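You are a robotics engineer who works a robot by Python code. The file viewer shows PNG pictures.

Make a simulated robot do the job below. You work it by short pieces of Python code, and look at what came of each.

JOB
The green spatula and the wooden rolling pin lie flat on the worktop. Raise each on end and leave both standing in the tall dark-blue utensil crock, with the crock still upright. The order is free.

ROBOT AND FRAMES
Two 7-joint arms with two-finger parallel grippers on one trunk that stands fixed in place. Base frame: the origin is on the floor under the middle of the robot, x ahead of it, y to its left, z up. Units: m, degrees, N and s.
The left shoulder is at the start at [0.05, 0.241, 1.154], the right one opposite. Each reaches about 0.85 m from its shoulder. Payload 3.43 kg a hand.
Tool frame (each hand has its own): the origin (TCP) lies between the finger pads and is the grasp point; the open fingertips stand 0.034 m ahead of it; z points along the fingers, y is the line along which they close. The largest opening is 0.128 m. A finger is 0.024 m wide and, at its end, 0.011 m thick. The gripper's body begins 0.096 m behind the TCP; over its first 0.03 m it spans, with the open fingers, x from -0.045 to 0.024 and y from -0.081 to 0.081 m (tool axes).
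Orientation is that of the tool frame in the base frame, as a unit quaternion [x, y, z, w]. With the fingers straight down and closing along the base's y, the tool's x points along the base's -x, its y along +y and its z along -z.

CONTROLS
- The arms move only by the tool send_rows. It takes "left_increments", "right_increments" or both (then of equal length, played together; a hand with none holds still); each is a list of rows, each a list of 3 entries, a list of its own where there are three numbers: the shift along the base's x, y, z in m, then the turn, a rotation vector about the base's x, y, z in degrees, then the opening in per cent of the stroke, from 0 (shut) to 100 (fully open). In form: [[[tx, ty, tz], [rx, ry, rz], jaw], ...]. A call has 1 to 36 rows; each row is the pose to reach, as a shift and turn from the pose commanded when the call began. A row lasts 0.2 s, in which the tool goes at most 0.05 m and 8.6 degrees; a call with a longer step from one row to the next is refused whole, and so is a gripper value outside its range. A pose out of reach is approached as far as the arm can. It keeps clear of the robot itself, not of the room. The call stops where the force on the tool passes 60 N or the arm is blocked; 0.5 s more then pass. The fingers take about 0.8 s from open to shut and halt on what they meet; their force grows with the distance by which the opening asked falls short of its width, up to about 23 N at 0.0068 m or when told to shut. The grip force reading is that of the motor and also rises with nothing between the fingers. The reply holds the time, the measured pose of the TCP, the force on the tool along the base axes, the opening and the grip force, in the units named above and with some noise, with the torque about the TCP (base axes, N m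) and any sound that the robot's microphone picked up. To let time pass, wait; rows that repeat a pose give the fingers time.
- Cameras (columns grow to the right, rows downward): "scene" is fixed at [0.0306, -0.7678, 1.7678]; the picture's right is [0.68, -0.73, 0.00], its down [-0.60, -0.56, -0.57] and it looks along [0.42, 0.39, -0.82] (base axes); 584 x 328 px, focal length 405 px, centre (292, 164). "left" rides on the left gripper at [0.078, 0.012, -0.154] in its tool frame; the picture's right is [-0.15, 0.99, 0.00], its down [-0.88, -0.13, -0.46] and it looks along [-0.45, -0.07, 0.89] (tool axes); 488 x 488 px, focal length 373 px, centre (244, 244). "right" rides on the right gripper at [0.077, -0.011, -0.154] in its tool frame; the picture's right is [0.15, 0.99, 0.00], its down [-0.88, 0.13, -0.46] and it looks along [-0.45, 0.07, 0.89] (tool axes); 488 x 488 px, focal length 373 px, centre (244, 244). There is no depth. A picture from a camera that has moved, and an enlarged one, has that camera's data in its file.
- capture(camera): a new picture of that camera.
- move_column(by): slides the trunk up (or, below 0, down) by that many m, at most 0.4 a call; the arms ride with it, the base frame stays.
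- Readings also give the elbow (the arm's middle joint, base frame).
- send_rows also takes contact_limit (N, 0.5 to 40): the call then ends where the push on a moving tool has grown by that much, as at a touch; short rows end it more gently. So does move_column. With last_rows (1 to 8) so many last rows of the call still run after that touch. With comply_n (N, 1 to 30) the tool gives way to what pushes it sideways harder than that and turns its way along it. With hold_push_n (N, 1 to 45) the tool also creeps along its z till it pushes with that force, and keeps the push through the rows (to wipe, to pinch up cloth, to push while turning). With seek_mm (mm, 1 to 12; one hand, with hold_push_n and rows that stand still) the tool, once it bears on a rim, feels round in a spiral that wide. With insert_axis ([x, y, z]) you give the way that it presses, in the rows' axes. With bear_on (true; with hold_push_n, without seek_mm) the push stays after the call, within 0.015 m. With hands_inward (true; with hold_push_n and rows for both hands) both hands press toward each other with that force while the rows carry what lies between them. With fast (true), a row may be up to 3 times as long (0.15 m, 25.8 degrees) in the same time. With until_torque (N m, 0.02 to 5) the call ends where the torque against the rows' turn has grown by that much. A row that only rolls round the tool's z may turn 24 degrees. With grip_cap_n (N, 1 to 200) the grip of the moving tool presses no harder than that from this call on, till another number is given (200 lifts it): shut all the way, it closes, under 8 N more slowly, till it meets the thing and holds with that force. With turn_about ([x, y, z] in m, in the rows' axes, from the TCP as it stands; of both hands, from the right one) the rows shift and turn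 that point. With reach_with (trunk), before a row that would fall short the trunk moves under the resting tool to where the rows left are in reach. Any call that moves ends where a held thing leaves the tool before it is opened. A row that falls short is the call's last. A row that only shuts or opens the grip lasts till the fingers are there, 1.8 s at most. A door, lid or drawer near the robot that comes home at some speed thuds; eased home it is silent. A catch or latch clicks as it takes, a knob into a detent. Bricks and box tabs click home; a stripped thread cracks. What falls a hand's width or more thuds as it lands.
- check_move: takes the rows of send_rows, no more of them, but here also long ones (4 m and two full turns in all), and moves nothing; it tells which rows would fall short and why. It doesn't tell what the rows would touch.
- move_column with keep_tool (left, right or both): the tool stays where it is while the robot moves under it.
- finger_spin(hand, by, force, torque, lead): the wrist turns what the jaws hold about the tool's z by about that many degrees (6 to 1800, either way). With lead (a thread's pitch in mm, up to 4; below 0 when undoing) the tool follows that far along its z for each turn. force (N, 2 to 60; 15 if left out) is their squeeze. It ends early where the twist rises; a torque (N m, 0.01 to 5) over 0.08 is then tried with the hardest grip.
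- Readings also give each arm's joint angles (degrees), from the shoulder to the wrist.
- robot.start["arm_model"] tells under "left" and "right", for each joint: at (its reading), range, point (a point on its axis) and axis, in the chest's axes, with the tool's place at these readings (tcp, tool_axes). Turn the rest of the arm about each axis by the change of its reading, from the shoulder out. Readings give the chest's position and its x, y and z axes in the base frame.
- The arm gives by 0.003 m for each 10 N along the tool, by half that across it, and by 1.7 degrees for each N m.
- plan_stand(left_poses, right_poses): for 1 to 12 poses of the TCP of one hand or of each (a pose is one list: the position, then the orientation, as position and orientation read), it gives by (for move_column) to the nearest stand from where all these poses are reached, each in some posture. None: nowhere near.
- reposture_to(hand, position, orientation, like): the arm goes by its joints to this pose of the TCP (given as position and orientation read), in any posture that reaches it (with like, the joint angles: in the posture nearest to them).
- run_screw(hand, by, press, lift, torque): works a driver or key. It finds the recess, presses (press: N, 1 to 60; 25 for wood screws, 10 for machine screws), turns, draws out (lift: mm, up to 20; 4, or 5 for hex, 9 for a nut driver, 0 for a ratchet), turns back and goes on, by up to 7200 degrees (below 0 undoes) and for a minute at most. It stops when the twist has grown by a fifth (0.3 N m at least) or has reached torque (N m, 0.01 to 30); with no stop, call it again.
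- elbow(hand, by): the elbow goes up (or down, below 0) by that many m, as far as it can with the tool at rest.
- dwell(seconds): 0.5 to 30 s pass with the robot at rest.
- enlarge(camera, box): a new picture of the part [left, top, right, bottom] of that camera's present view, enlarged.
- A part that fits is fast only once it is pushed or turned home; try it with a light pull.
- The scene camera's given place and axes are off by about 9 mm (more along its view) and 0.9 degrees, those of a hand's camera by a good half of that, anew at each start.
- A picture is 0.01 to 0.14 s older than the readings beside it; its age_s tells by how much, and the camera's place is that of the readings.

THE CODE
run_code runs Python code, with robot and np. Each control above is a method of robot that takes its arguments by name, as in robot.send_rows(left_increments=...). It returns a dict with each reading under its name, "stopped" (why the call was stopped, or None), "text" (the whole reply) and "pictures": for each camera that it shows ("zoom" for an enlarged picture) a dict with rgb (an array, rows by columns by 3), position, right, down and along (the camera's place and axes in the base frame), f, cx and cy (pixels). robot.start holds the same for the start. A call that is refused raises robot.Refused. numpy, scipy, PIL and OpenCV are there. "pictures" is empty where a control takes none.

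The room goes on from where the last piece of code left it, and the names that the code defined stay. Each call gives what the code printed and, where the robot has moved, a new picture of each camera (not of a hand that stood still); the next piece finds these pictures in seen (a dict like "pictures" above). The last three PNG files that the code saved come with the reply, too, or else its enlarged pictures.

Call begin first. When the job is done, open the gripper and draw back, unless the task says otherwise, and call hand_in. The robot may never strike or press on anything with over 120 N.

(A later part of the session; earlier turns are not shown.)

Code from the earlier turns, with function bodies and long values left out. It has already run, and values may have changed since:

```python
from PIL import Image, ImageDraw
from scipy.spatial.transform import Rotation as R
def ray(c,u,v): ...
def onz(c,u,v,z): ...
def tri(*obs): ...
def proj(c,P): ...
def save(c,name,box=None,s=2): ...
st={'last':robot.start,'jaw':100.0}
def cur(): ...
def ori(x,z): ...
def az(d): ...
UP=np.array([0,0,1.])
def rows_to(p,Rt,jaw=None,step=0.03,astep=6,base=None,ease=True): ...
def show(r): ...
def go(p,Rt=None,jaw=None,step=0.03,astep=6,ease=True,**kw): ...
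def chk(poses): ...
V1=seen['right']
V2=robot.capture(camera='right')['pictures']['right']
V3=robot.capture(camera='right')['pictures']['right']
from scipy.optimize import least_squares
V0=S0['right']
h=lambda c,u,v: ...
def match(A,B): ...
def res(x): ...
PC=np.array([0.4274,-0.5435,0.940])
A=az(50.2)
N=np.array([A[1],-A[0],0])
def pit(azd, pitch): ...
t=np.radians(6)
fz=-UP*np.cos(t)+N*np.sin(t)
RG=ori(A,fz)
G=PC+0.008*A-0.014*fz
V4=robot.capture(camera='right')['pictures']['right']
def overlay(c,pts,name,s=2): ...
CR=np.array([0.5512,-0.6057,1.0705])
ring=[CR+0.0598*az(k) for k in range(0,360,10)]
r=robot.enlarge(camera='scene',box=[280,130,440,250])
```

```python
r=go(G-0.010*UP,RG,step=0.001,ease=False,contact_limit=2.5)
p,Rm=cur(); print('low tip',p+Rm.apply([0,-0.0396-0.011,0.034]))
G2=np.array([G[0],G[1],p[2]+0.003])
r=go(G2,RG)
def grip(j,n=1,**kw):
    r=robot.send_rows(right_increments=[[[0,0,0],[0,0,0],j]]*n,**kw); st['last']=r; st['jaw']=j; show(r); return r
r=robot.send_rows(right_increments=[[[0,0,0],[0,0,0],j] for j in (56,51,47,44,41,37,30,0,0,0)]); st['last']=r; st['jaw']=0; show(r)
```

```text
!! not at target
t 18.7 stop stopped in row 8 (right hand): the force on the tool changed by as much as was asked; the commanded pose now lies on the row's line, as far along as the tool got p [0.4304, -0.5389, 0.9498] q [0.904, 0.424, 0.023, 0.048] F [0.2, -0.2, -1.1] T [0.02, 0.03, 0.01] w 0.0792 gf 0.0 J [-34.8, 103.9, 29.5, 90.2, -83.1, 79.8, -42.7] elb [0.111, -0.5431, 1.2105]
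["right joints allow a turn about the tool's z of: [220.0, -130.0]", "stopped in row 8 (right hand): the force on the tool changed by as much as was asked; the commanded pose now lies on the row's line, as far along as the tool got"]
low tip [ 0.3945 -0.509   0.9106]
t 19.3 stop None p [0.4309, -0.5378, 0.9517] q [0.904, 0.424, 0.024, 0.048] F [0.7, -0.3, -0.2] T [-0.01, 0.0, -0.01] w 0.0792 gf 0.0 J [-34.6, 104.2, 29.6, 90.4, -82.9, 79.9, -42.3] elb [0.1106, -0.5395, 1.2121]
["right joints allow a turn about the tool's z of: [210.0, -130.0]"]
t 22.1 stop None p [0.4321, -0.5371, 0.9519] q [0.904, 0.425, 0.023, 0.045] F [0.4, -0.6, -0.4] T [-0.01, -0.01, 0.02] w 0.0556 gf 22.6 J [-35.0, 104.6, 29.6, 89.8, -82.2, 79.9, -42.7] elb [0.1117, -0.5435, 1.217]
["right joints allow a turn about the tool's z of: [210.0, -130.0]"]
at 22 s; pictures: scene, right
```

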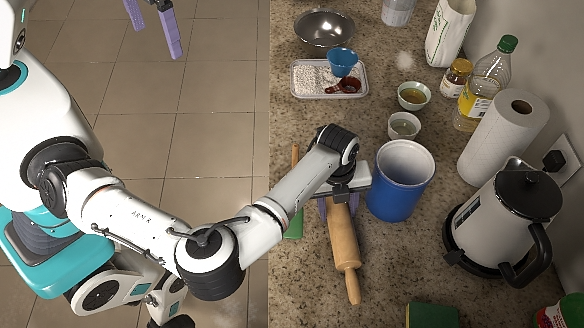

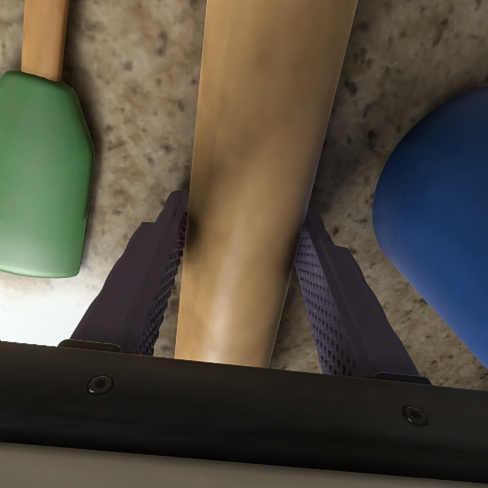

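```python
r=go(G2-0.04*fz,RG,step=0.008)
r=robot.dwell(seconds=0.8); st['last']=r; show(r)
```

```text
t 23.8 stop None p [0.4292, -0.5338, 0.9914] q [0.904, 0.425, 0.023, 0.045] F [-1.1, 0.3, -4.6] T [0.03, 0.0, -0.03] w 0.0556 gf 22.8 J [-29.9, 105.3, 30.5, 89.6, -80.9, 85.7, -42.8] elb [0.1101, -0.5403, 1.2228]
["right joints allow a turn about the tool's z of: [210.0, -130.0]"]
t 24.6 stop None p [0.4292, -0.5338, 0.9915] q [0.904, 0.425, 0.023, 0.045] F [0.4, -0.2, -5.9] T [-0.01, 0.0, -0.06] w 0.0556 gf 22.4 J [-29.8, 105.3, 30.5, 89.6, -80.9, 85.7, -42.8] elb [0.1101, -0.5403, 1.2228]
at 25 s; pictures: scene, right
```

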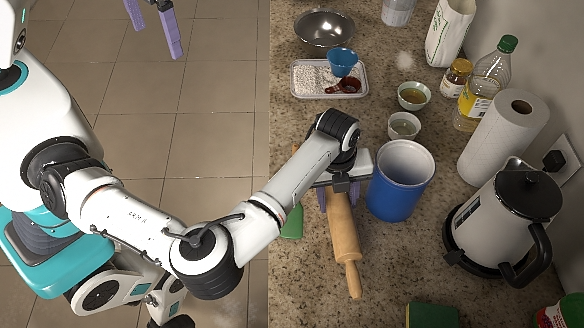

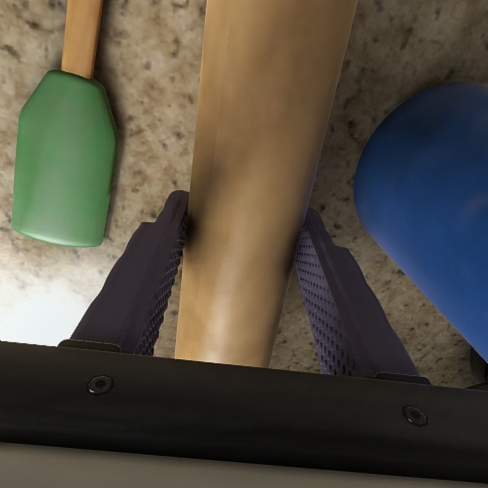

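```python
r=go(G2-0.21*fz,RG,step=0.02)
HD=8
r=go([0.43,-0.53,1.25],pit(36,35),step=0.02,astep=4)
```

```text
t 27.2 stop None p [0.4157, -0.5219, 1.158] q [0.904, 0.425, 0.023, 0.045] F [0.2, -0.9, -5.3] T [-0.03, 0.01, 0.0] w 0.0556 gf 22.9 J [-19.5, 116.7, 37.4, 78.0, -71.4, 104.9, -46.5] elb [0.112, -0.5136, 1.2864]
["right joints allow a turn about the tool's z of: [230.0, -120.0]"]
t 30.6 stop None p [0.4299, -0.5294, 1.2503] q [0.907, 0.297, 0.284, -0.093] F [0.1, -0.5, -5.6] T [-0.01, 0.05, -0.01] w 0.0556 gf 22.7 J [-13.0, 111.0, 43.8, 62.4, -56.5, 100.5, -40.5] elb [0.0933, -0.5234, 1.2726]
["right joints allow a turn about the tool's z of: [240.0, -130.0]"]
at 31 s; pictures: scene, right
```

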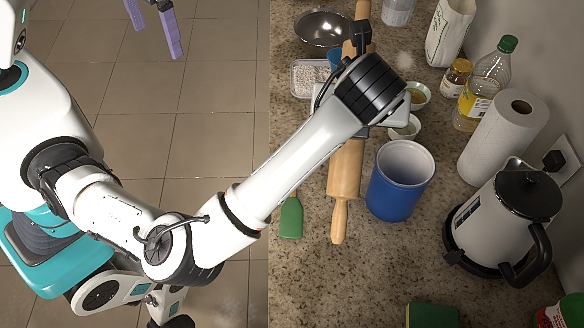

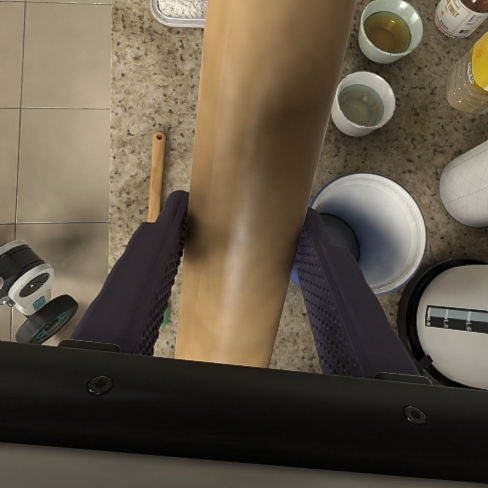

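```python
r=go([0.45,-0.55,1.31],pit(22,65),step=0.02,astep=4)
r=go([0.48,-0.57,1.33],pit(HD,90),step=0.02,astep=4)
```

```text
t 33.2 stop None p [0.4511, -0.5497, 1.3106] q [0.828, 0.161, 0.527, -0.104] F [0.6, 0.2, -5.9] T [-0.02, 0.09, -0.01] w 0.0556 gf 22.5 J [0.4, 94.3, 48.0, 75.1, -64.3, 80.9, -25.7] elb [0.0638, -0.5496, 1.1902]
["right joints allow a turn about the tool's z of: [190.0, -140.0]"]
t 35.4 stop None p [0.4829, -0.5694, 1.3289] q [0.707, 0.05, 0.703, -0.05] F [0.5, -0.2, -4.8] T [-0.03, 0.07, -0.03] w 0.0556 gf 22.3 J [-1.4, 77.7, 52.8, 93.1, -82.1, 53.4, -14.7] elb [0.0643, -0.5471, 1.1023]
["right joints allow a turn about the tool's z of: [180.0, -150.0]"]
at 35 s; pictures: scene, right
```

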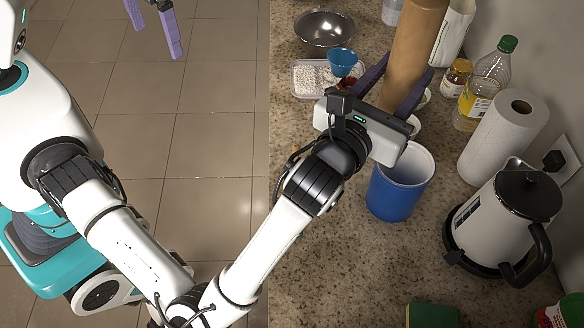

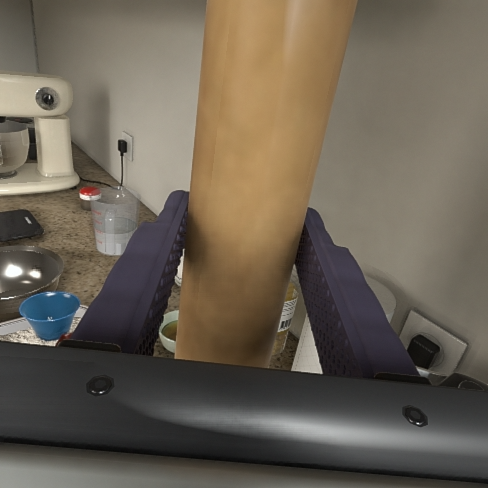

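```python
def curL():
    l=st['last']; return np.array(l['left_position']),R.from_quat(l['left_orientation'])
bl=curL()
def pitdown(azd,pitch): # camera below the hand
    a=az(azd);c,s=np.cos(np.radians(pitch)),np.sin(np.radians(pitch))
    return ori(-(a*c+UP*s),-UP*c+a*s)
for nm,Rt in [('below',pitdown(-60,75)),('below2',pitdown(-45,75)),('side',ori(az(-150),az(-60)+0.1*UP)),('above',pit(-65,105))]:
    for P in ([0.45,-0.12,1.25],):
        rows=rows_to(P,Rt,100,base=bl)
        print(nm,len(rows),robot.check_move(left_increments=rows)['text'])
```

```text
below 20 every row is in reach
below2 18 every row is in reach
side 21 every row is in reach
above 30 every row is in reach
at 35 s; pictures: scene
```

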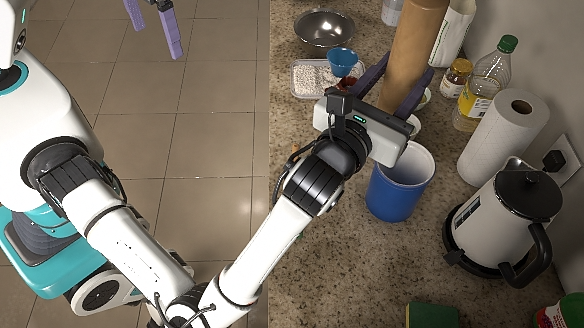

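```python
def goL(P,Rt,**kw):
    r=robot.send_rows(left_increments=rows_to(P,Rt,100,base=curL()),**kw); st['last']=r
    print(r['stopped'],r['left_position'],r['left_orientation'],r['left_joint angles'],r['left_elbow'],'R',r['right_position']); return r
r=goL([0.45,-0.12,1.25],pitdown(-66,72))
L1=robot.capture(camera='left')['pictures']['left']
Image.fromarray(np.asarray(L1['rgb']).astype(np.uint8)).rotate(180).resize((976,976),Image.LANCZOS).save('a.png')
```

```text
None [0.4484, -0.1211, 1.2497] [0.439, 0.68, -0.32, 0.492] [105.4, 27.9, -74.3, 109.5, -100.3, 39.9, -147.9] [0.3207, 0.3725, 1.2296] R [0.4825, -0.5693, 1.3288]
at 40 s; pictures: scene, right, left, a.png
```

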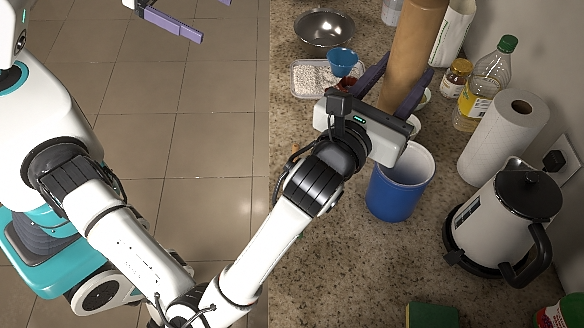

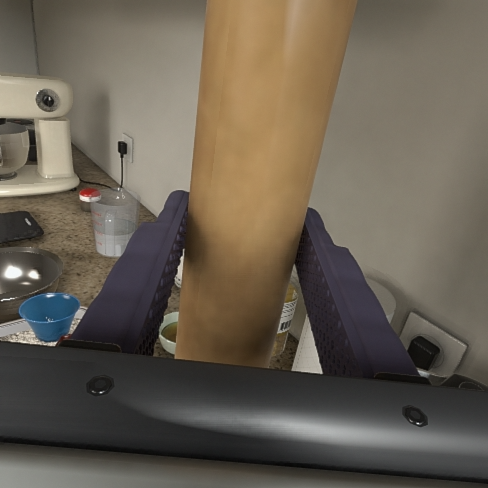

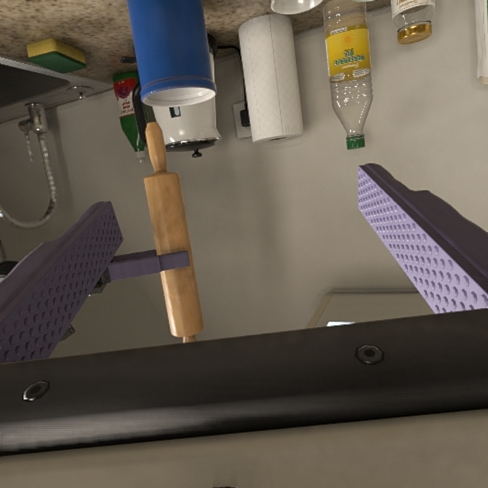

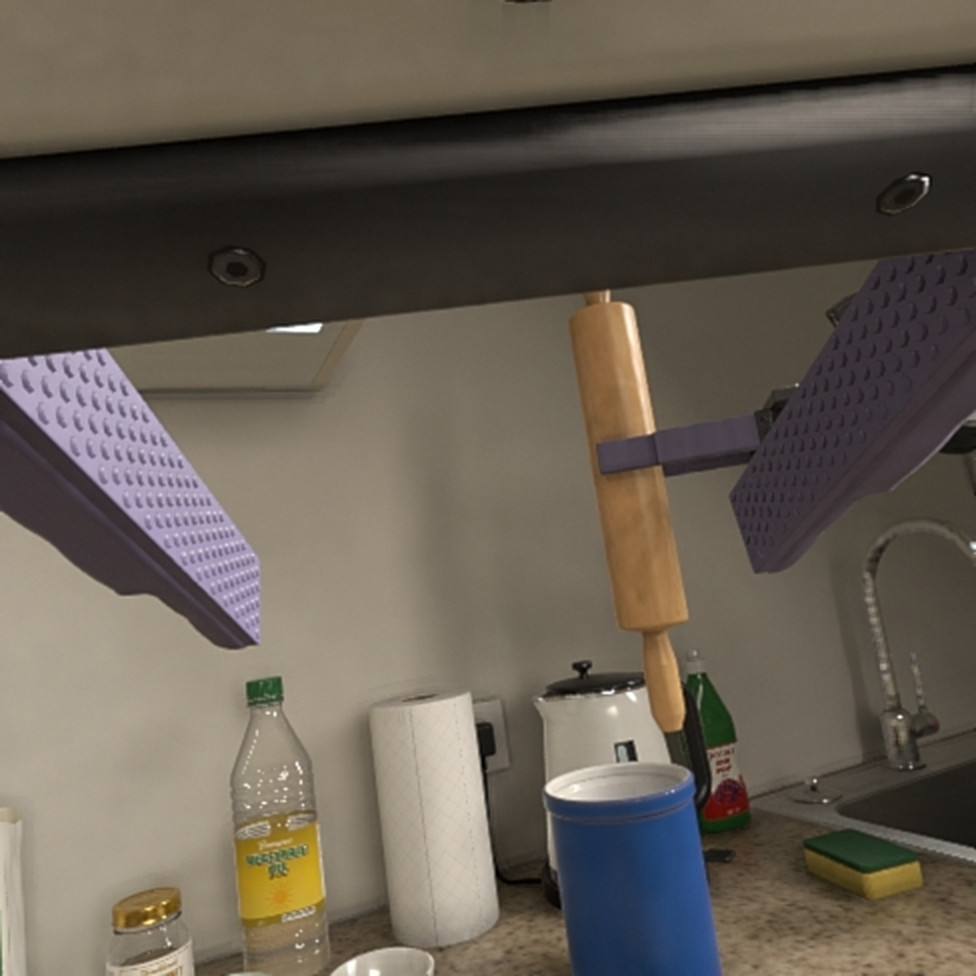

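```python
nn=np.array([0.7071,-0.7071,0]); ss=np.array([0.7071,0.7071,0])
def L(u,v): return (488-u/2,488-v/2)
for w in (1.10,1.15):
    p,d=ray(L1,*L(318,395)); q=p+d*(w-p@nn)/(d@nn); print(q,q@ss)
print('crock s',CR@ss)
def pinpts():
    p,Rm=cur(); return [p+Rm.apply([x,0,0.014]) for x in (-0.220,-0.1375,-0.008,0.1215,0.204)]
def overlayL(c,pts,name,s=2):
    overlay(c,pts,name,s); Image.open(name).rotate(180).save(name)
overlayL(L1,ring+pinpts(),'a.png')
print(pinpts())
```

```text
[ 0.8592 -0.6965  1.4926] 0.11504196329534738
[ 0.8867 -0.7396  1.5084] 0.10401129479489525
crock s -0.038536950000000014
[array([ 0.4967, -0.5673,  1.1088]), array([ 0.4966, -0.5673,  1.1913]), array([ 0.4964, -0.5673,  1.3208]), array([ 0.4962, -0.5673,  1.4503]), array([ 0.4961, -0.5673,  1.5328])]
at 40 s; pictures: a.png
```

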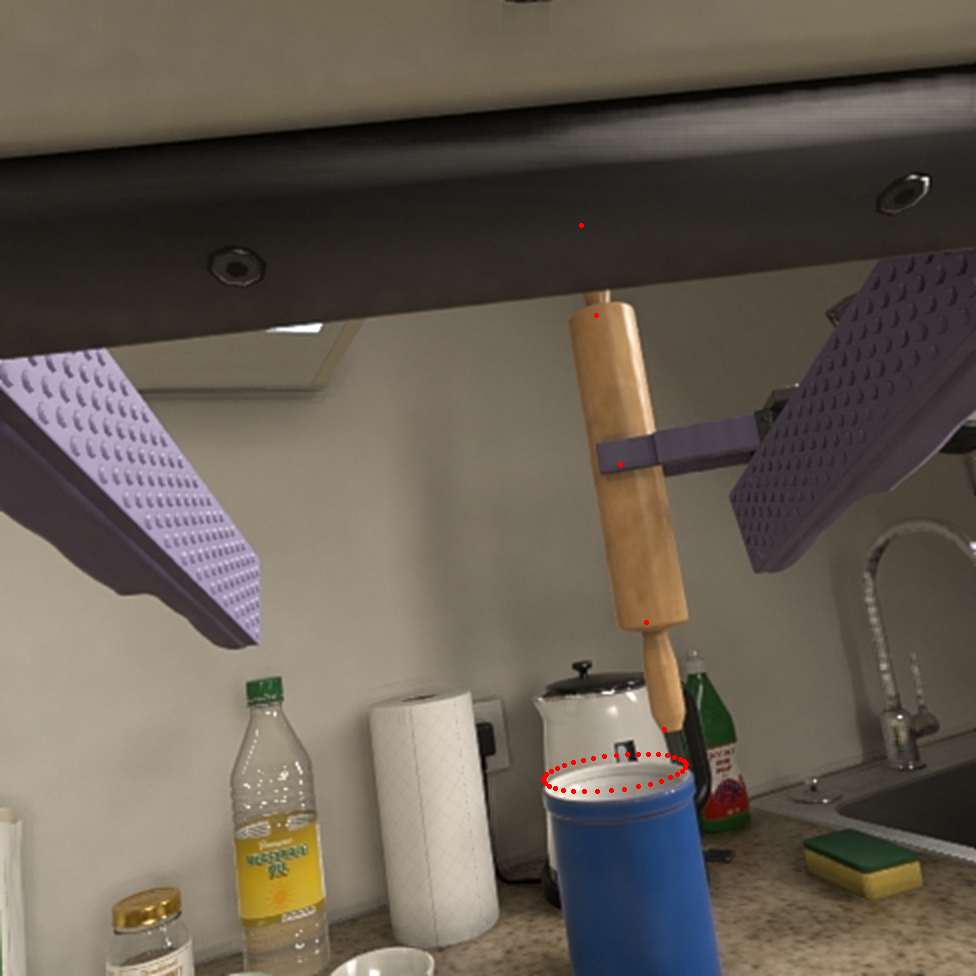

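```python
H=az(HD); LD=az(HD-90); RU=pit(HD,90)
ax=CR-0.010*LD
def tcp_for_tip(tip,Rt): return np.array(tip)-Rt.apply([-0.220,0,0.014])
r=go(tcp_for_tip([ax[0],ax[1],1.105],RU),RU,step=0.015)
r=go(tcp_for_tip([ax[0],ax[1],1.02],RU),RU,step=0.01,contact_limit=3)
L2=robot.capture(camera='left')['pictures']['left']
overlayL(L2,ring+pinpts(),'a.png')
Z=robot.enlarge(camera='scene',box=[350,110,470,230])['pictures']['zoom']
overlay(Z,ring+pinpts(),'b.png')
```

```text
t 41.4 stop None p [0.538, -0.5963, 1.3235] q [0.705, 0.05, 0.706, -0.05] F [-0.1, -0.7, -4.7] T [-0.02, 0.07, 0.02] w 0.0556 gf 22.3 J [-3.1, 88.7, 38.6, 79.5, -63.6, 40.0, -28.4] elb [0.0657, -0.551, 1.1546]
["right joints allow a turn about the tool's z of: [200.0, -140.0]"]
t 45.1 stop None p [0.5363, -0.598, 1.2391] q [0.704, 0.051, 0.706, -0.051] F [0.7, 0.4, -5.5] T [-0.03, 0.09, 0.03] w 0.0556 gf 22.2 J [-4.6, 75.1, 39.7, 86.5, -71.1, 39.1, -32.1] elb [0.0603, -0.546, 1.0808]
["right joints allow a turn about the tool's z of: [210.0, -140.0]"]
at 45 s; pictures: scene, right, a.png, b.png
```

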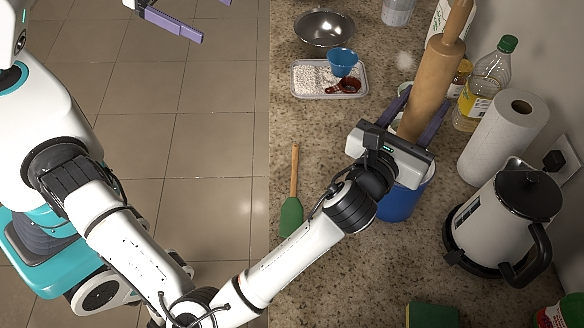

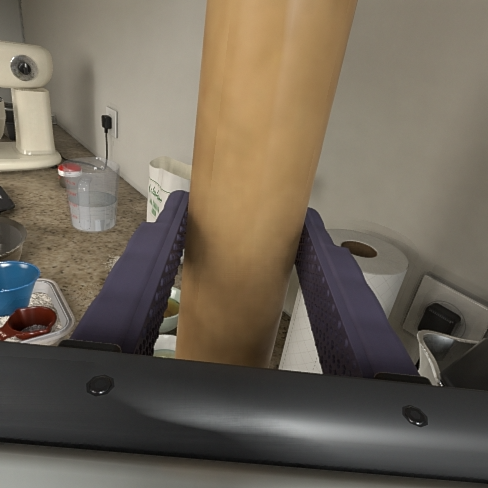

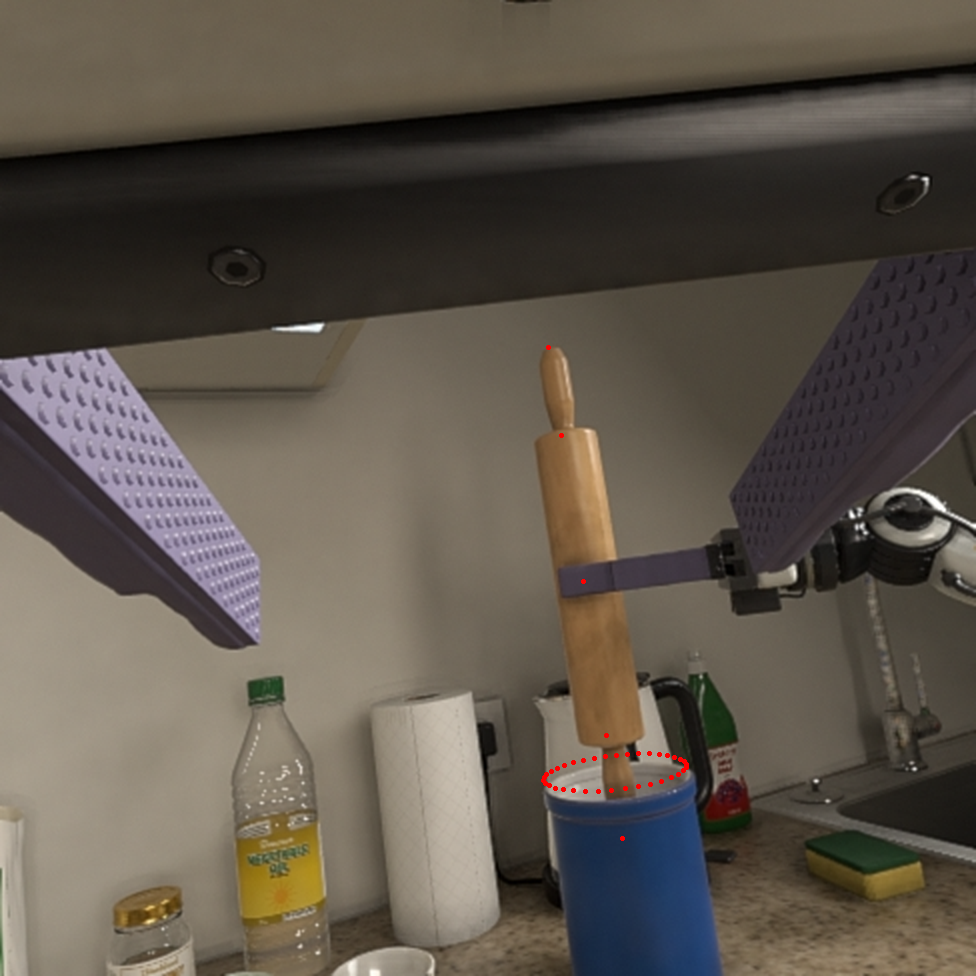

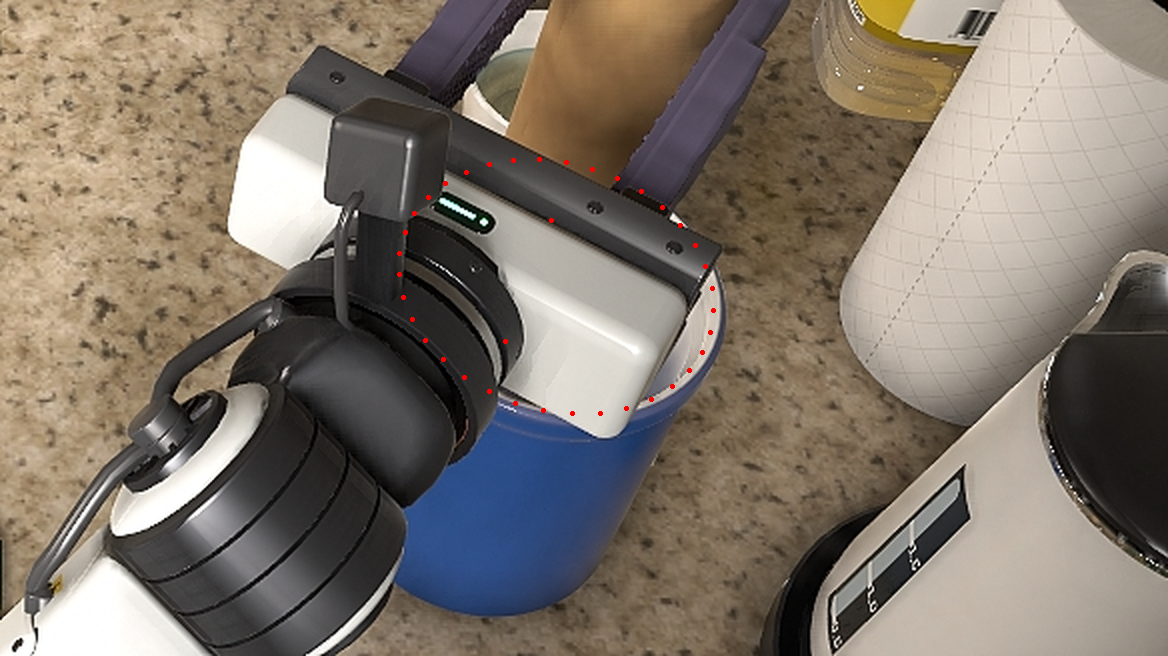

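```python
def lean(deg,R0=None,dirv=None):
    dirv=LD if dirv is None else dirv; R0=RU if R0 is None else R0
    return R.from_rotvec(np.cross(UP,dirv)*np.radians(deg))*R0
R4=lean(4)
r=go(tcp_for_tip([ax[0],ax[1],0.94],R4),R4,step=0.01,contact_limit=3)
if not r['stopped']:
    ax=CR-0.013*LD
    r=go(tcp_for_tip([ax[0],ax[1],0.905],R4),R4,step=0.002,ease=False,contact_limit=3)
r=robot.dwell(seconds=0.8); st['last']=r; show(r)
print(pinpts())
L2=robot.capture(camera='left')['pictures']['left']
overlayL(L2,ring+pinpts(),'a.png')
```

```text
t 48.8 stop None p [0.5389, -0.6121, 1.1583] q [0.706, 0.026, 0.704, -0.073] F [0.2, -0.1, -5.8] T [0.01, 0.07, 0.01] w 0.0556 gf 22.6 J [-5.3, 66.1, 36.9, 84.9, -67.4, 37.9, -41.5] elb [0.0552, -0.5287, 1.0362]
["right joints allow a turn about the tool's z of: [240.0, -130.0]"]
!! not at target
t 52.6 stop stopped in row 16 (right hand): the force on the tool changed by as much as was asked; the commanded pose now lies on the row's line, as far along as the tool got p [0.5386, -0.611, 1.1318] q [0.705, 0.025, 0.705, -0.073] F [-0.5, 0.0, -2.8] T [0.03, 0.11, 0.02] w 0.0556 gf 23.2 J [-5.5, 62.6, 36.4, 85.2, -67.3, 37.8, -44.8] elb [0.0537, -0.5225, 1.0179]
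["right joints allow a turn about the tool's z of: [260.0, -130.0]", "stopped in row 16 (right hand): the force on the tool changed by as much as was asked; the commanded pose now lies on the row's line, as far along as the tool got"]
t 53.4 stop None p [0.5388, -0.6111, 1.1318] q [0.706, 0.025, 0.704, -0.074] F [1.3, 0.9, -2.6] T [0.07, 0.07, 0.02] w 0.0556 gf 22.5 J [-5.5, 62.7, 36.3, 85.2, -67.3, 37.8, -44.7] elb [0.0515, -0.5211, 1.022]
[array([ 0.551 , -0.594 ,  0.9124]), array([ 0.5516, -0.5997,  0.9947]), array([ 0.5526, -0.6086,  1.1238]), array([ 0.5536, -0.6175,  1.253 ]), array([ 0.5542, -0.6232,  1.3353])]
at 53 s; pictures: scene, right, a.png
```

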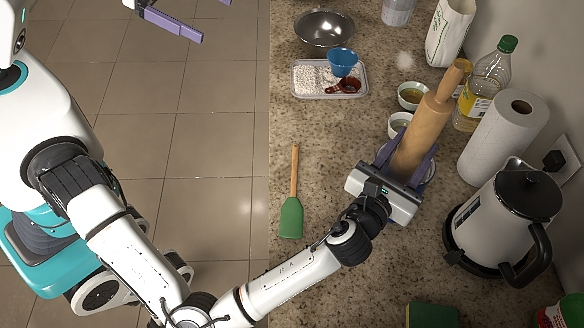

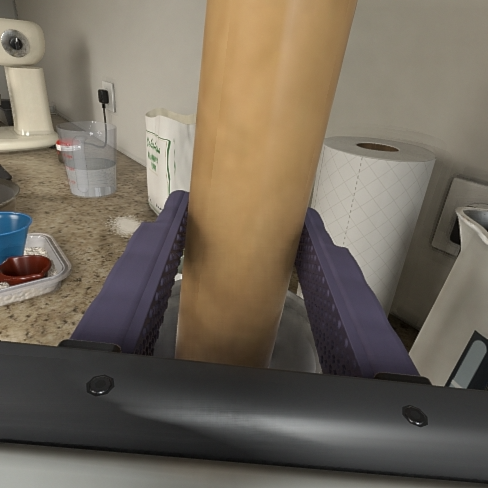

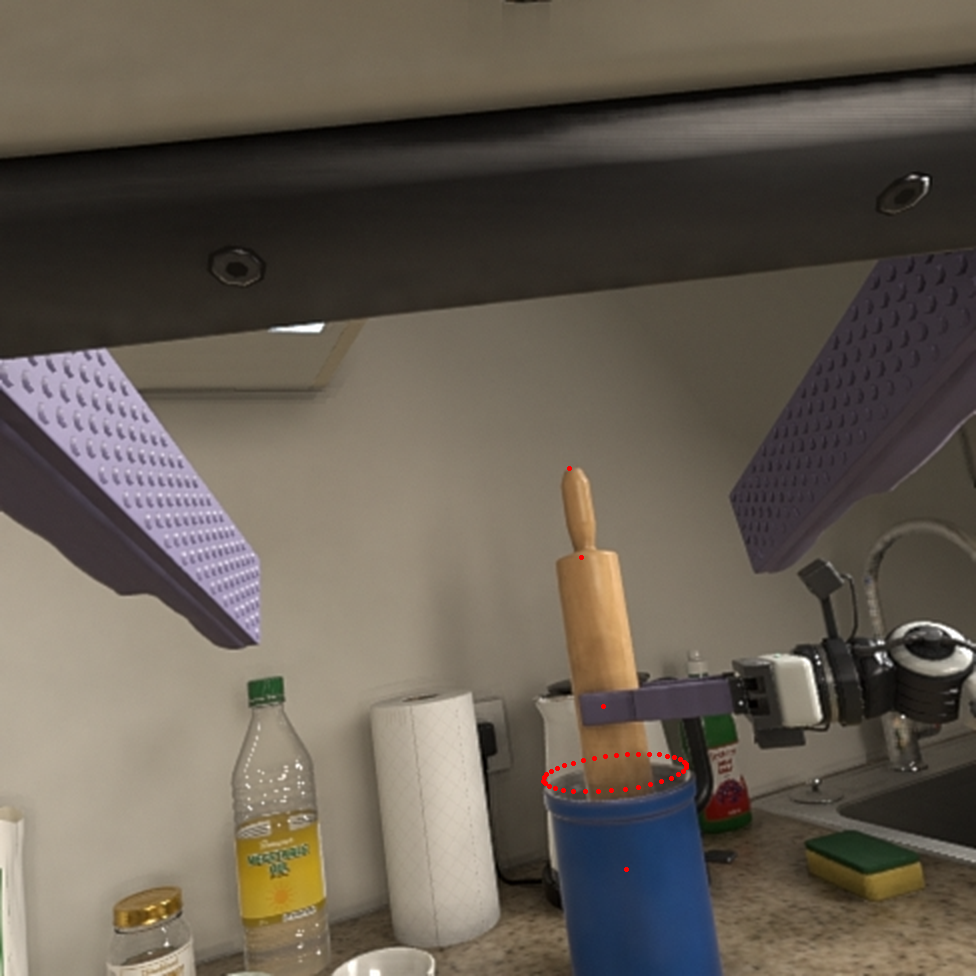

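```python
LD2=az(HD-90+14)
tip=CR-0.016*LD2
R12=lean(12,dirv=LD2)
p,Rm=cur()
r=go(p+0.004*UP,R4,step=0.002,ease=False)
r=go(tcp_for_tip([tip[0],tip[1],0.918],R12),R12,step=0.003,astep=1,contact_limit=3)
if not r['stopped']:
    r=go(tcp_for_tip([tip[0],tip[1],0.908],R12),R12,step=0.001,ease=False,contact_limit=3.5)
r=robot.dwell(seconds=0.8); st['last']=r; show(r)
print(pinpts())
Z=robot.enlarge(camera='scene',box=[350,110,470,230])['pictures']['zoom']
overlay(Z,ring+pinpts(),'b.png')
```

```text
t 54.2 stop None p [0.5391, -0.6105, 1.1358] q [0.707, 0.024, 0.703, -0.074] F [-0.6, 0.4, -5.1] T [-0.01, 0.07, -0.01] w 0.0556 gf 22.3 J [-5.6, 63.4, 36.4, 85.2, -67.4, 37.8, -44.0] elb [0.0556, -0.5244, 1.026]
["right joints allow a turn about the tool's z of: [250.0, -130.0]"]
t 56.7 stop None p [0.5482, -0.6341, 1.1339] q [0.725, -0.021, 0.678, -0.121] F [0.9, -0.6, -5.1] T [0.01, 0.06, 0.02] w 0.0556 gf 22.6 J [-0.6, 68.2, 30.5, 76.8, -62.5, 40.9, -40.3] elb [0.0672, -0.5358, 1.0484]
["right joints allow a turn about the tool's z of: [240.0, -130.0]"]
!! not at target
t 59.0 stop stopped in row 9 (right hand): the force on the tool changed by as much as was asked; the commanded pose now lies on the row's line, as far along as the tool got p [0.5472, -0.6343, 1.1298] q [0.724, -0.02, 0.679, -0.121] F [0.6, 0.5, -3.1] T [0.0, -0.04, -0.03] w 0.0556 gf 22.4 J [-0.7, 67.5, 30.6, 76.9, -62.5, 40.8, -40.9] elb [0.0687, -0.5296, 1.0421]
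["right joints allow a turn about the tool's z of: [240.0, -130.0]", "stopped in row 9 (right hand): the force on the tool changed by as much as was asked; the commanded pose now lies on the row's line, as far along as the tool got"]
t 59.8 stop None p [0.5472, -0.6343, 1.1298] q [0.724, -0.02, 0.679, -0.12] F [-0.3, -0.5, -1.6] T [0.02, -0.01, -0.01] w 0.0556 gf 22.4 J [-0.7, 67.5, 30.6, 76.9, -62.5, 40.8, -40.9] elb [0.0687, -0.5296, 1.0421]
[array([ 0.5441, -0.59  ,  0.9139]), array([ 0.5504, -0.6059,  0.9946]), array([ 0.5604, -0.6307,  1.1213]), array([ 0.5704, -0.6556,  1.248 ]), array([ 0.5768, -0.6714,  1.3287])]
at 60 s; pictures: scene, right, b.png
```

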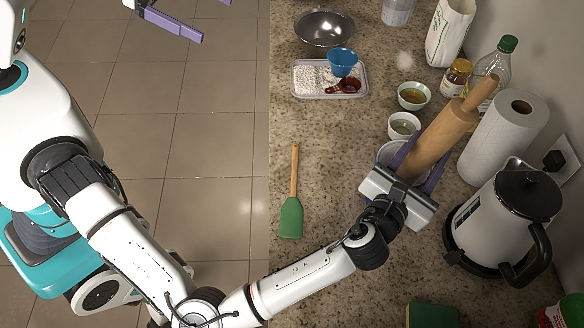

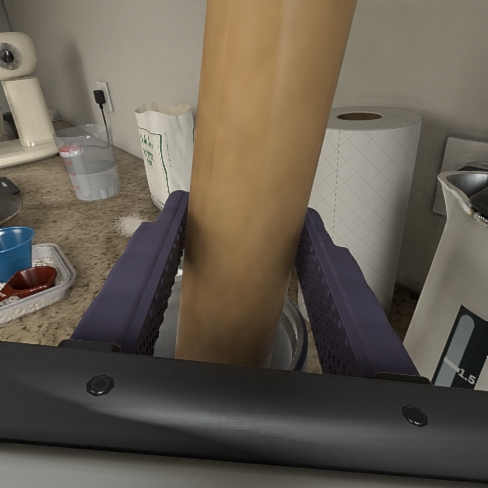

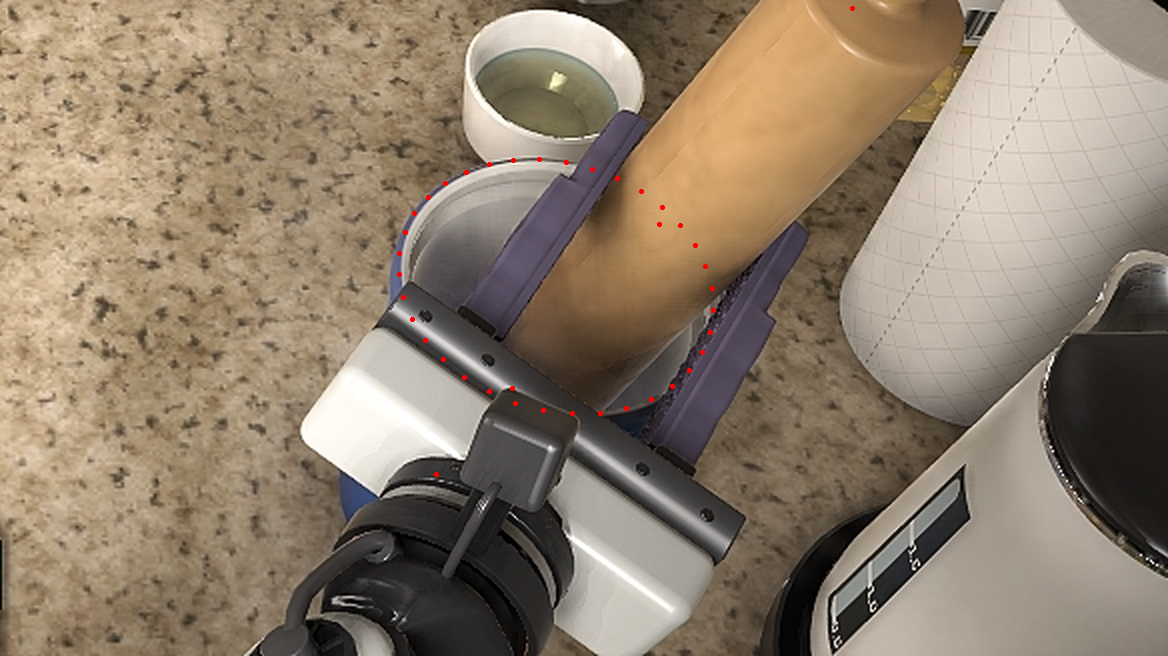

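```python
r=robot.send_rows(right_increments=[[[0,0,0],[0,0,0],j] for j in (38,41,41,44,44,47,47,50,50,53,53,56,56,59,59,62,62,65,65,65)]); st['last']=r; st['jaw']=65; show(r)
r=robot.dwell(seconds=1); st['last']=r; show(r)
Z=robot.enlarge(camera='scene',box=[350,110,470,230])['pictures']['zoom']
overlay(Z,ring+pinpts(),'b.png')
```

```text
t 65.3 stop None p [0.5485, -0.6352, 1.1294] q [0.726, -0.02, 0.678, -0.117] F [0.2, 0.6, 0.3] T [-0.06, 0.04, -0.01] w 0.0836 gf 0.0 J [-0.7, 67.8, 30.3, 76.6, -62.7, 40.7, -40.8] elb [0.0645, -0.5318, 1.0442]
["right joints allow a turn about the tool's z of: [240.0, -130.0]"]
t 66.3 stop None p [0.5485, -0.635, 1.1296] q [0.726, -0.021, 0.677, -0.118] F [-0.1, -0.3, -0.7] T [0.02, 0.01, -0.02] w 0.0836 gf 0.1 J [-0.7, 67.8, 30.3, 76.6, -62.7, 40.7, -40.8] elb [0.0645, -0.5318, 1.0442]
at 66 s; pictures: scene, right, b.png
```

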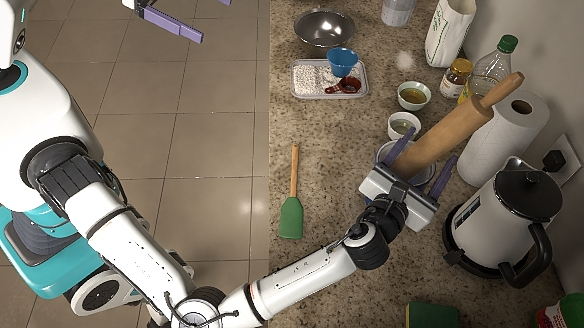

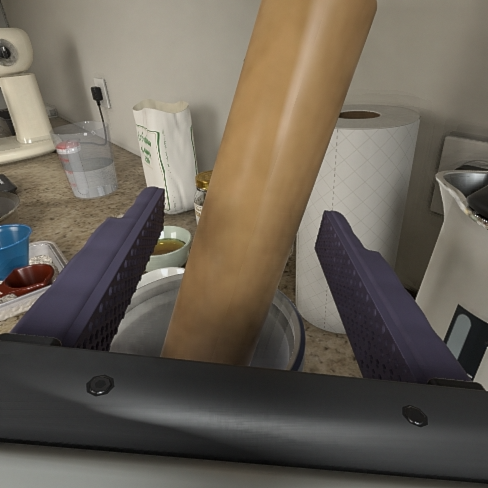

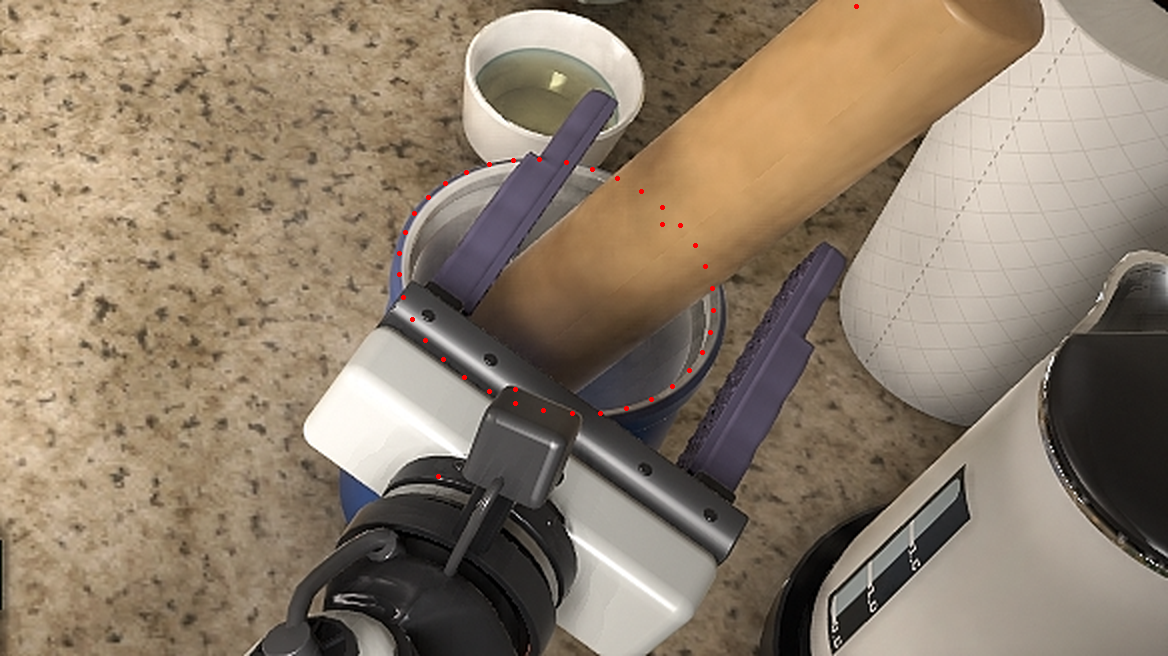

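```python
p,Rm=st['cmd']
r=go(p-0.10*H+0.02*UP,Rm,step=0.012)
r=go([0.44,-0.56,1.25],pit(0,45),step=0.02,astep=4)
V5=robot.capture(camera='right')['pictures']['right']; save(V5,'a.png')
L3=robot.capture(camera='left')['pictures']['left']; overlayL(L3,ring,'b.png')
Z3=robot.enlarge(camera='scene',box=[340,55,560,230])['pictures']['zoom']; overlay(Z3,ring,'c.png')
```

```text
t 68.9 stop None p [0.4508, -0.6479, 1.1505] q [0.726, -0.021, 0.677, -0.117] F [-0.3, 0.0, -0.5] T [-0.01, 0.0, 0.0] w 0.0836 gf 0.0 J [-17.4, 59.2, 60.5, 86.5, -69.8, 54.9, -34.5] elb [0.0146, -0.5157, 1.0121]
["right joints allow a turn about the tool's z of: [230.0, -140.0]"]
t 72.2 stop None p [0.4415, -0.5577, 1.251] q [0.924, -0.002, 0.381, 0.001] F [-0.2, 0.0, -0.2] T [-0.01, -0.02, -0.01] w 0.0836 gf 0.1 J [-26.5, 95.2, 74.9, 86.7, -88.6, 93.6, 1.8] elb [0.0759, -0.5507, 1.192]
["right joints allow a turn about the tool's z of: [170.0, -170.0]"]
at 72 s; pictures: scene, right, a.png, b.png, c.png
```

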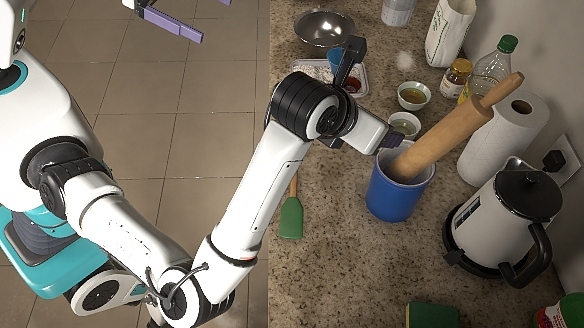

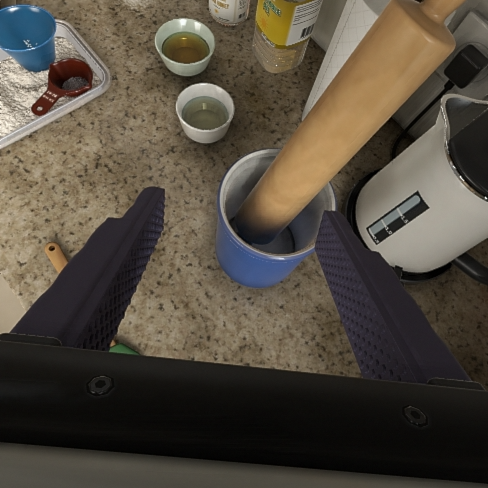

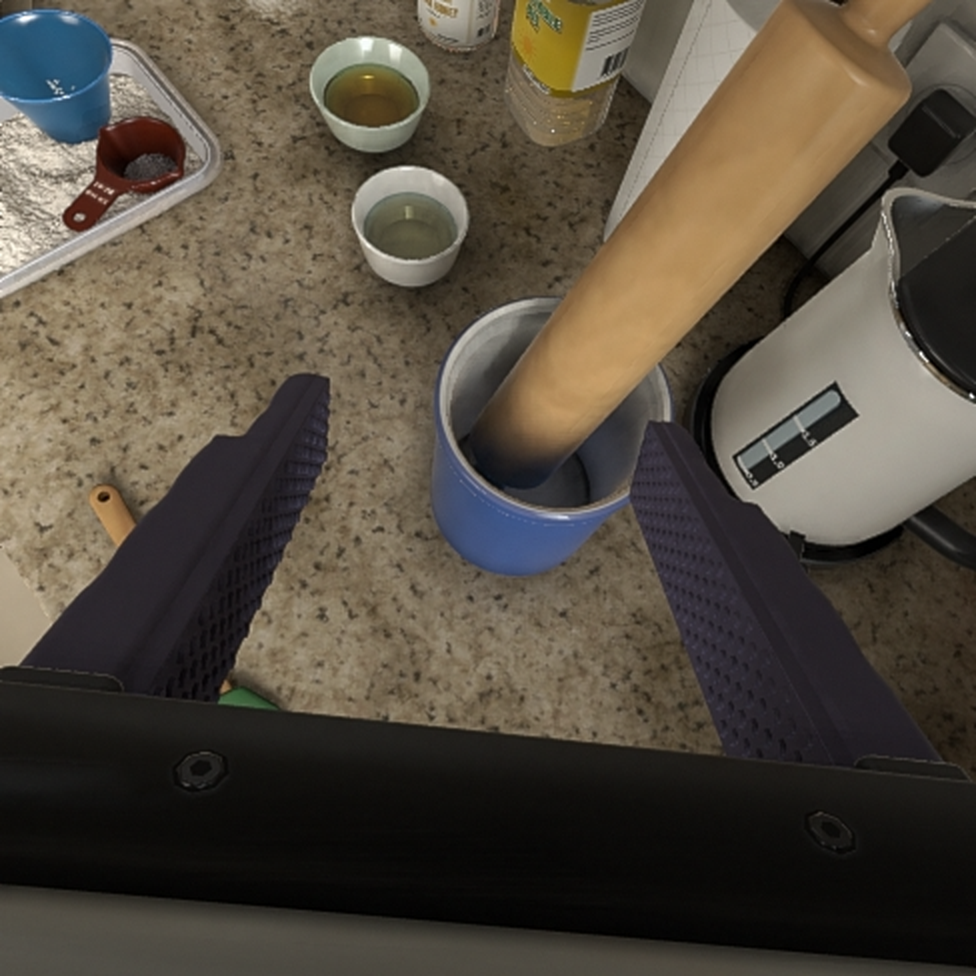

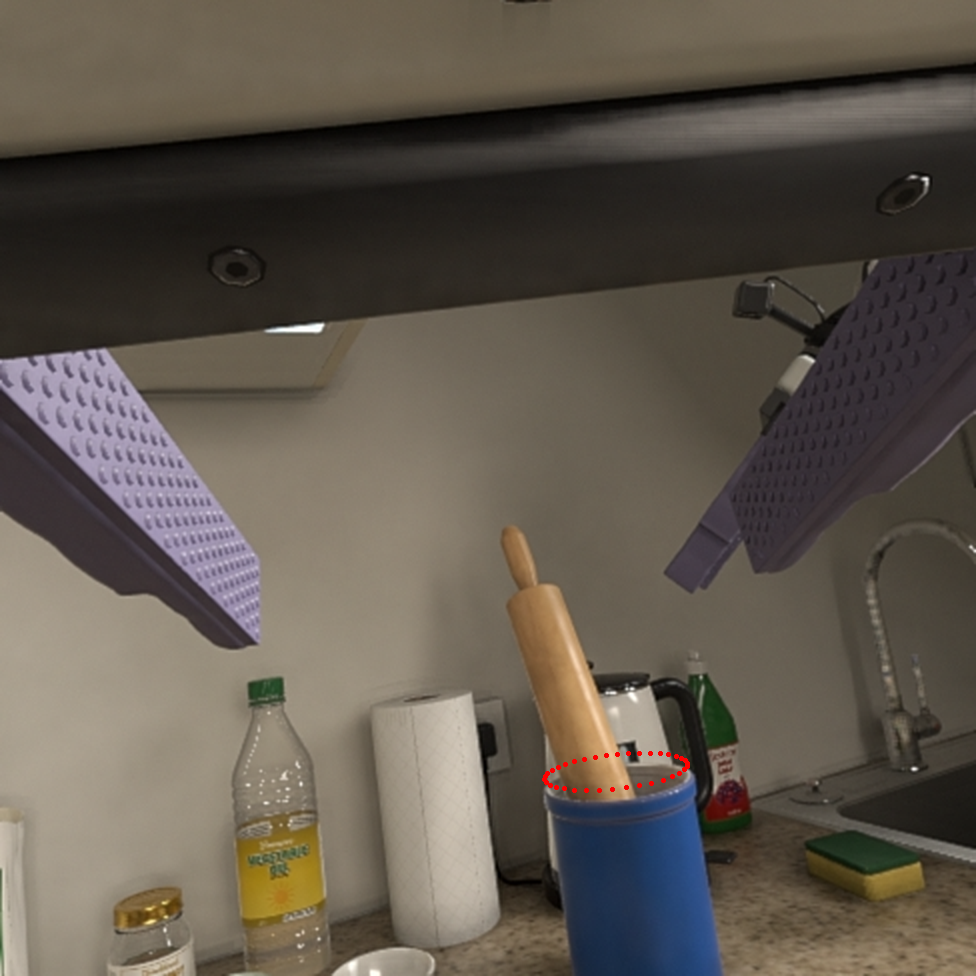

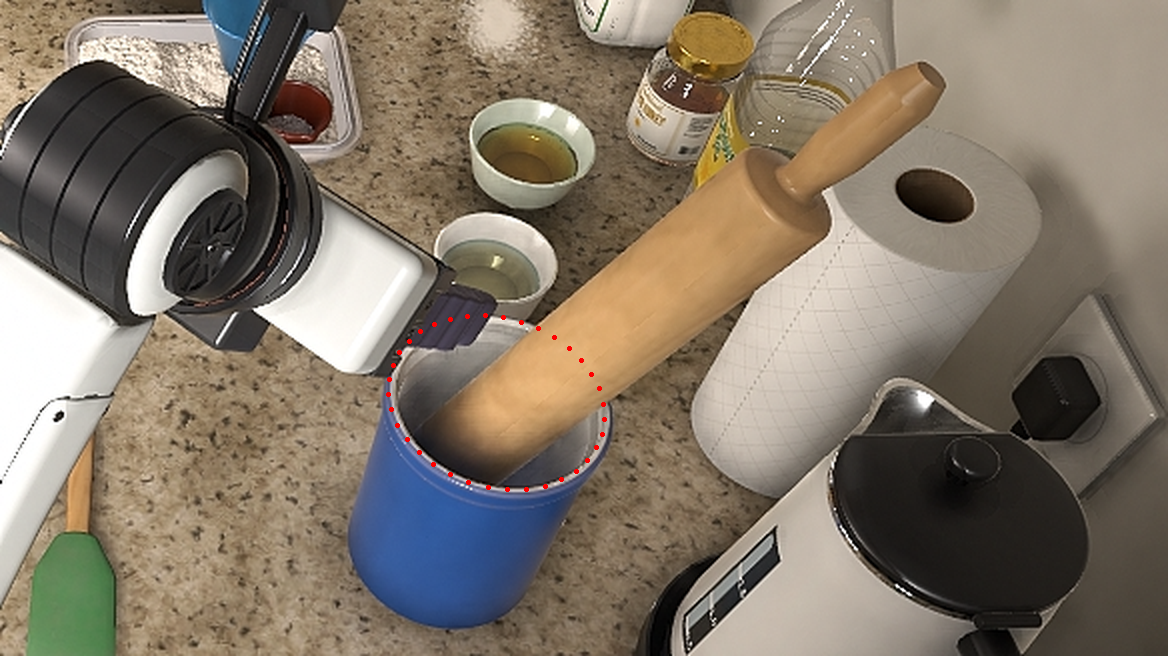

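```python
top,e=tri((Z3,932/2,72/2),(L3,*L(509,527))); print('top',top,e)
sh,e=tri((Z3,790/2,190/2),(L3,*L(532,597)),(V5,845/2,50/2)); print('shoulder',sh,e)
# fit the cylinder to the silhouettes
sil=[(Z3,[(740/2,158/2),(600/2,272/2),(450/2,395/2),(822/2,243/2),(690/2,342/2),(530/2,458/2)]),
     (V5,[(775/2,12/2),(640/2,192/2),(520/2,360/2),(900/2,108/2),(740/2,278/2),(600/2,422/2)]),
     (L3,[L(508,605),L(540,700),L(566,770),L(560,592),L(595,685),L(625,765)])]
def resid(x):
    P=np.array([x[0],x[1],1.07]);D=np.array([x[2],x[3],1.]);D/=np.linalg.norm(D);o=[]
    for c,pts in sil:
        for u,v in pts:
            p,d=ray(c,u,v);n=np.cross(d,D);n/=np.linalg.norm(n);o.append((abs((P-p)@n)-0.028)*(0.4 if c is L3 else 1))
    return o
s=least_squares(resid,[0.57,-0.62,0.3,-0.3]);x=s.x;print(x,np.round(s.fun,4))
print('tilt',np.degrees(np.arctan(np.hypot(x[2],x[3]))),'az',np.degrees(np.arctan2(x[3],x[2])),'at rim',x[:2]-CR[:2],'tip',x[:2]-0.154*x[2:]-CR[:2])
rimV5=[(550,298),(490,315),(450,355),(439,400),(450,450),(490,494),(560,515),(620,497),(668,410),(664,380)]
s2=least_squares(lambda x:[np.linalg.norm(onz(V5,u/2,v/2,1.068)[:2]-x[:2])-x[2] for u,v in rimV5],[0.55,-0.6,0.06]);print('rim V5',s2.x,np.abs(s2.fun).max())
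print('hole',tri((V0,213,293),(V5,103/2,496/2)), onz(V5,103/2,496/2,0.92), onz(V0,213,293,0.92))
for c,u,v in [(V1,326,224),(V2,267,251),(V3,378,283),(V4,208,138)]: print('neck',onz(c,u/2,v/2,0.921))
for c,pts in [(V3,[(423,0),(463,0),(363,278),(394,286),(290,440),(386,463),(313,328),(412,345)]),(V4,[(196,0),(253,0),(182,130),(234,144),(87,405),(243,436),(107,212),(271,245)])]:
    print([onz(c,u/2,v/2,0.917)[:2] for u,v in pts])
```

```text
top [ 0.6511 -0.7015  1.3019] [0.0044, 0.0044]
shoulder [ 0.6289 -0.6744  1.2248] [0.0057, 0.0041, 0.0033]
[ 0.5755 -0.6179  0.3418 -0.3627] [-0.0012 -0.0007 -0.0003  0.0009  0.0018  0.0013  0.0015  0.0023  0.0008
 -0.0014 -0.0007 -0.0016 -0.0023 -0.0022 -0.0029  0.001   0.0006  0.0003]
tilt 26.49198120641605 az -46.70012927554956 at rim [ 0.0243 -0.0122] tip [-0.0283  0.0437]
rim V5 [ 0.5506 -0.6027  0.0598] 0.0009664071376695449
hole (array([ 0.5084, -0.3331,  0.9325]), [0.0039, 0.0039]) [ 0.5086 -0.3308  0.92  ] [ 0.5207 -0.3305  0.92  ]
neck [ 0.3937 -0.4356  0.921 ]
neck [ 0.3927 -0.4354  0.921 ]
neck [ 0.3942 -0.4347  0.921 ]
neck [ 0.3954 -0.4342  0.921 ]
[array([ 0.4807, -0.3468]), array([ 0.4955, -0.356 ]), array([ 0.3883, -0.429 ]), array([ 0.3993, -0.4406]), array([ 0.3008, -0.4794]), array([ 0.3381, -0.5195]), array([ 0.351 , -0.4359]), array([ 0.3896, -0.4708])]
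[array([ 0.4159, -0.404 ]), array([ 0.43  , -0.4123]), array([ 0.3893, -0.428 ]), array([ 0.4002, -0.4394]), array([ 0.2997, -0.4792]), array([ 0.3375, -0.5193]), array([ 0.3529, -0.434 ]), array([ 0.3904, -0.4699])]
at 72 s; pictures: none, as the robot has not moved
```

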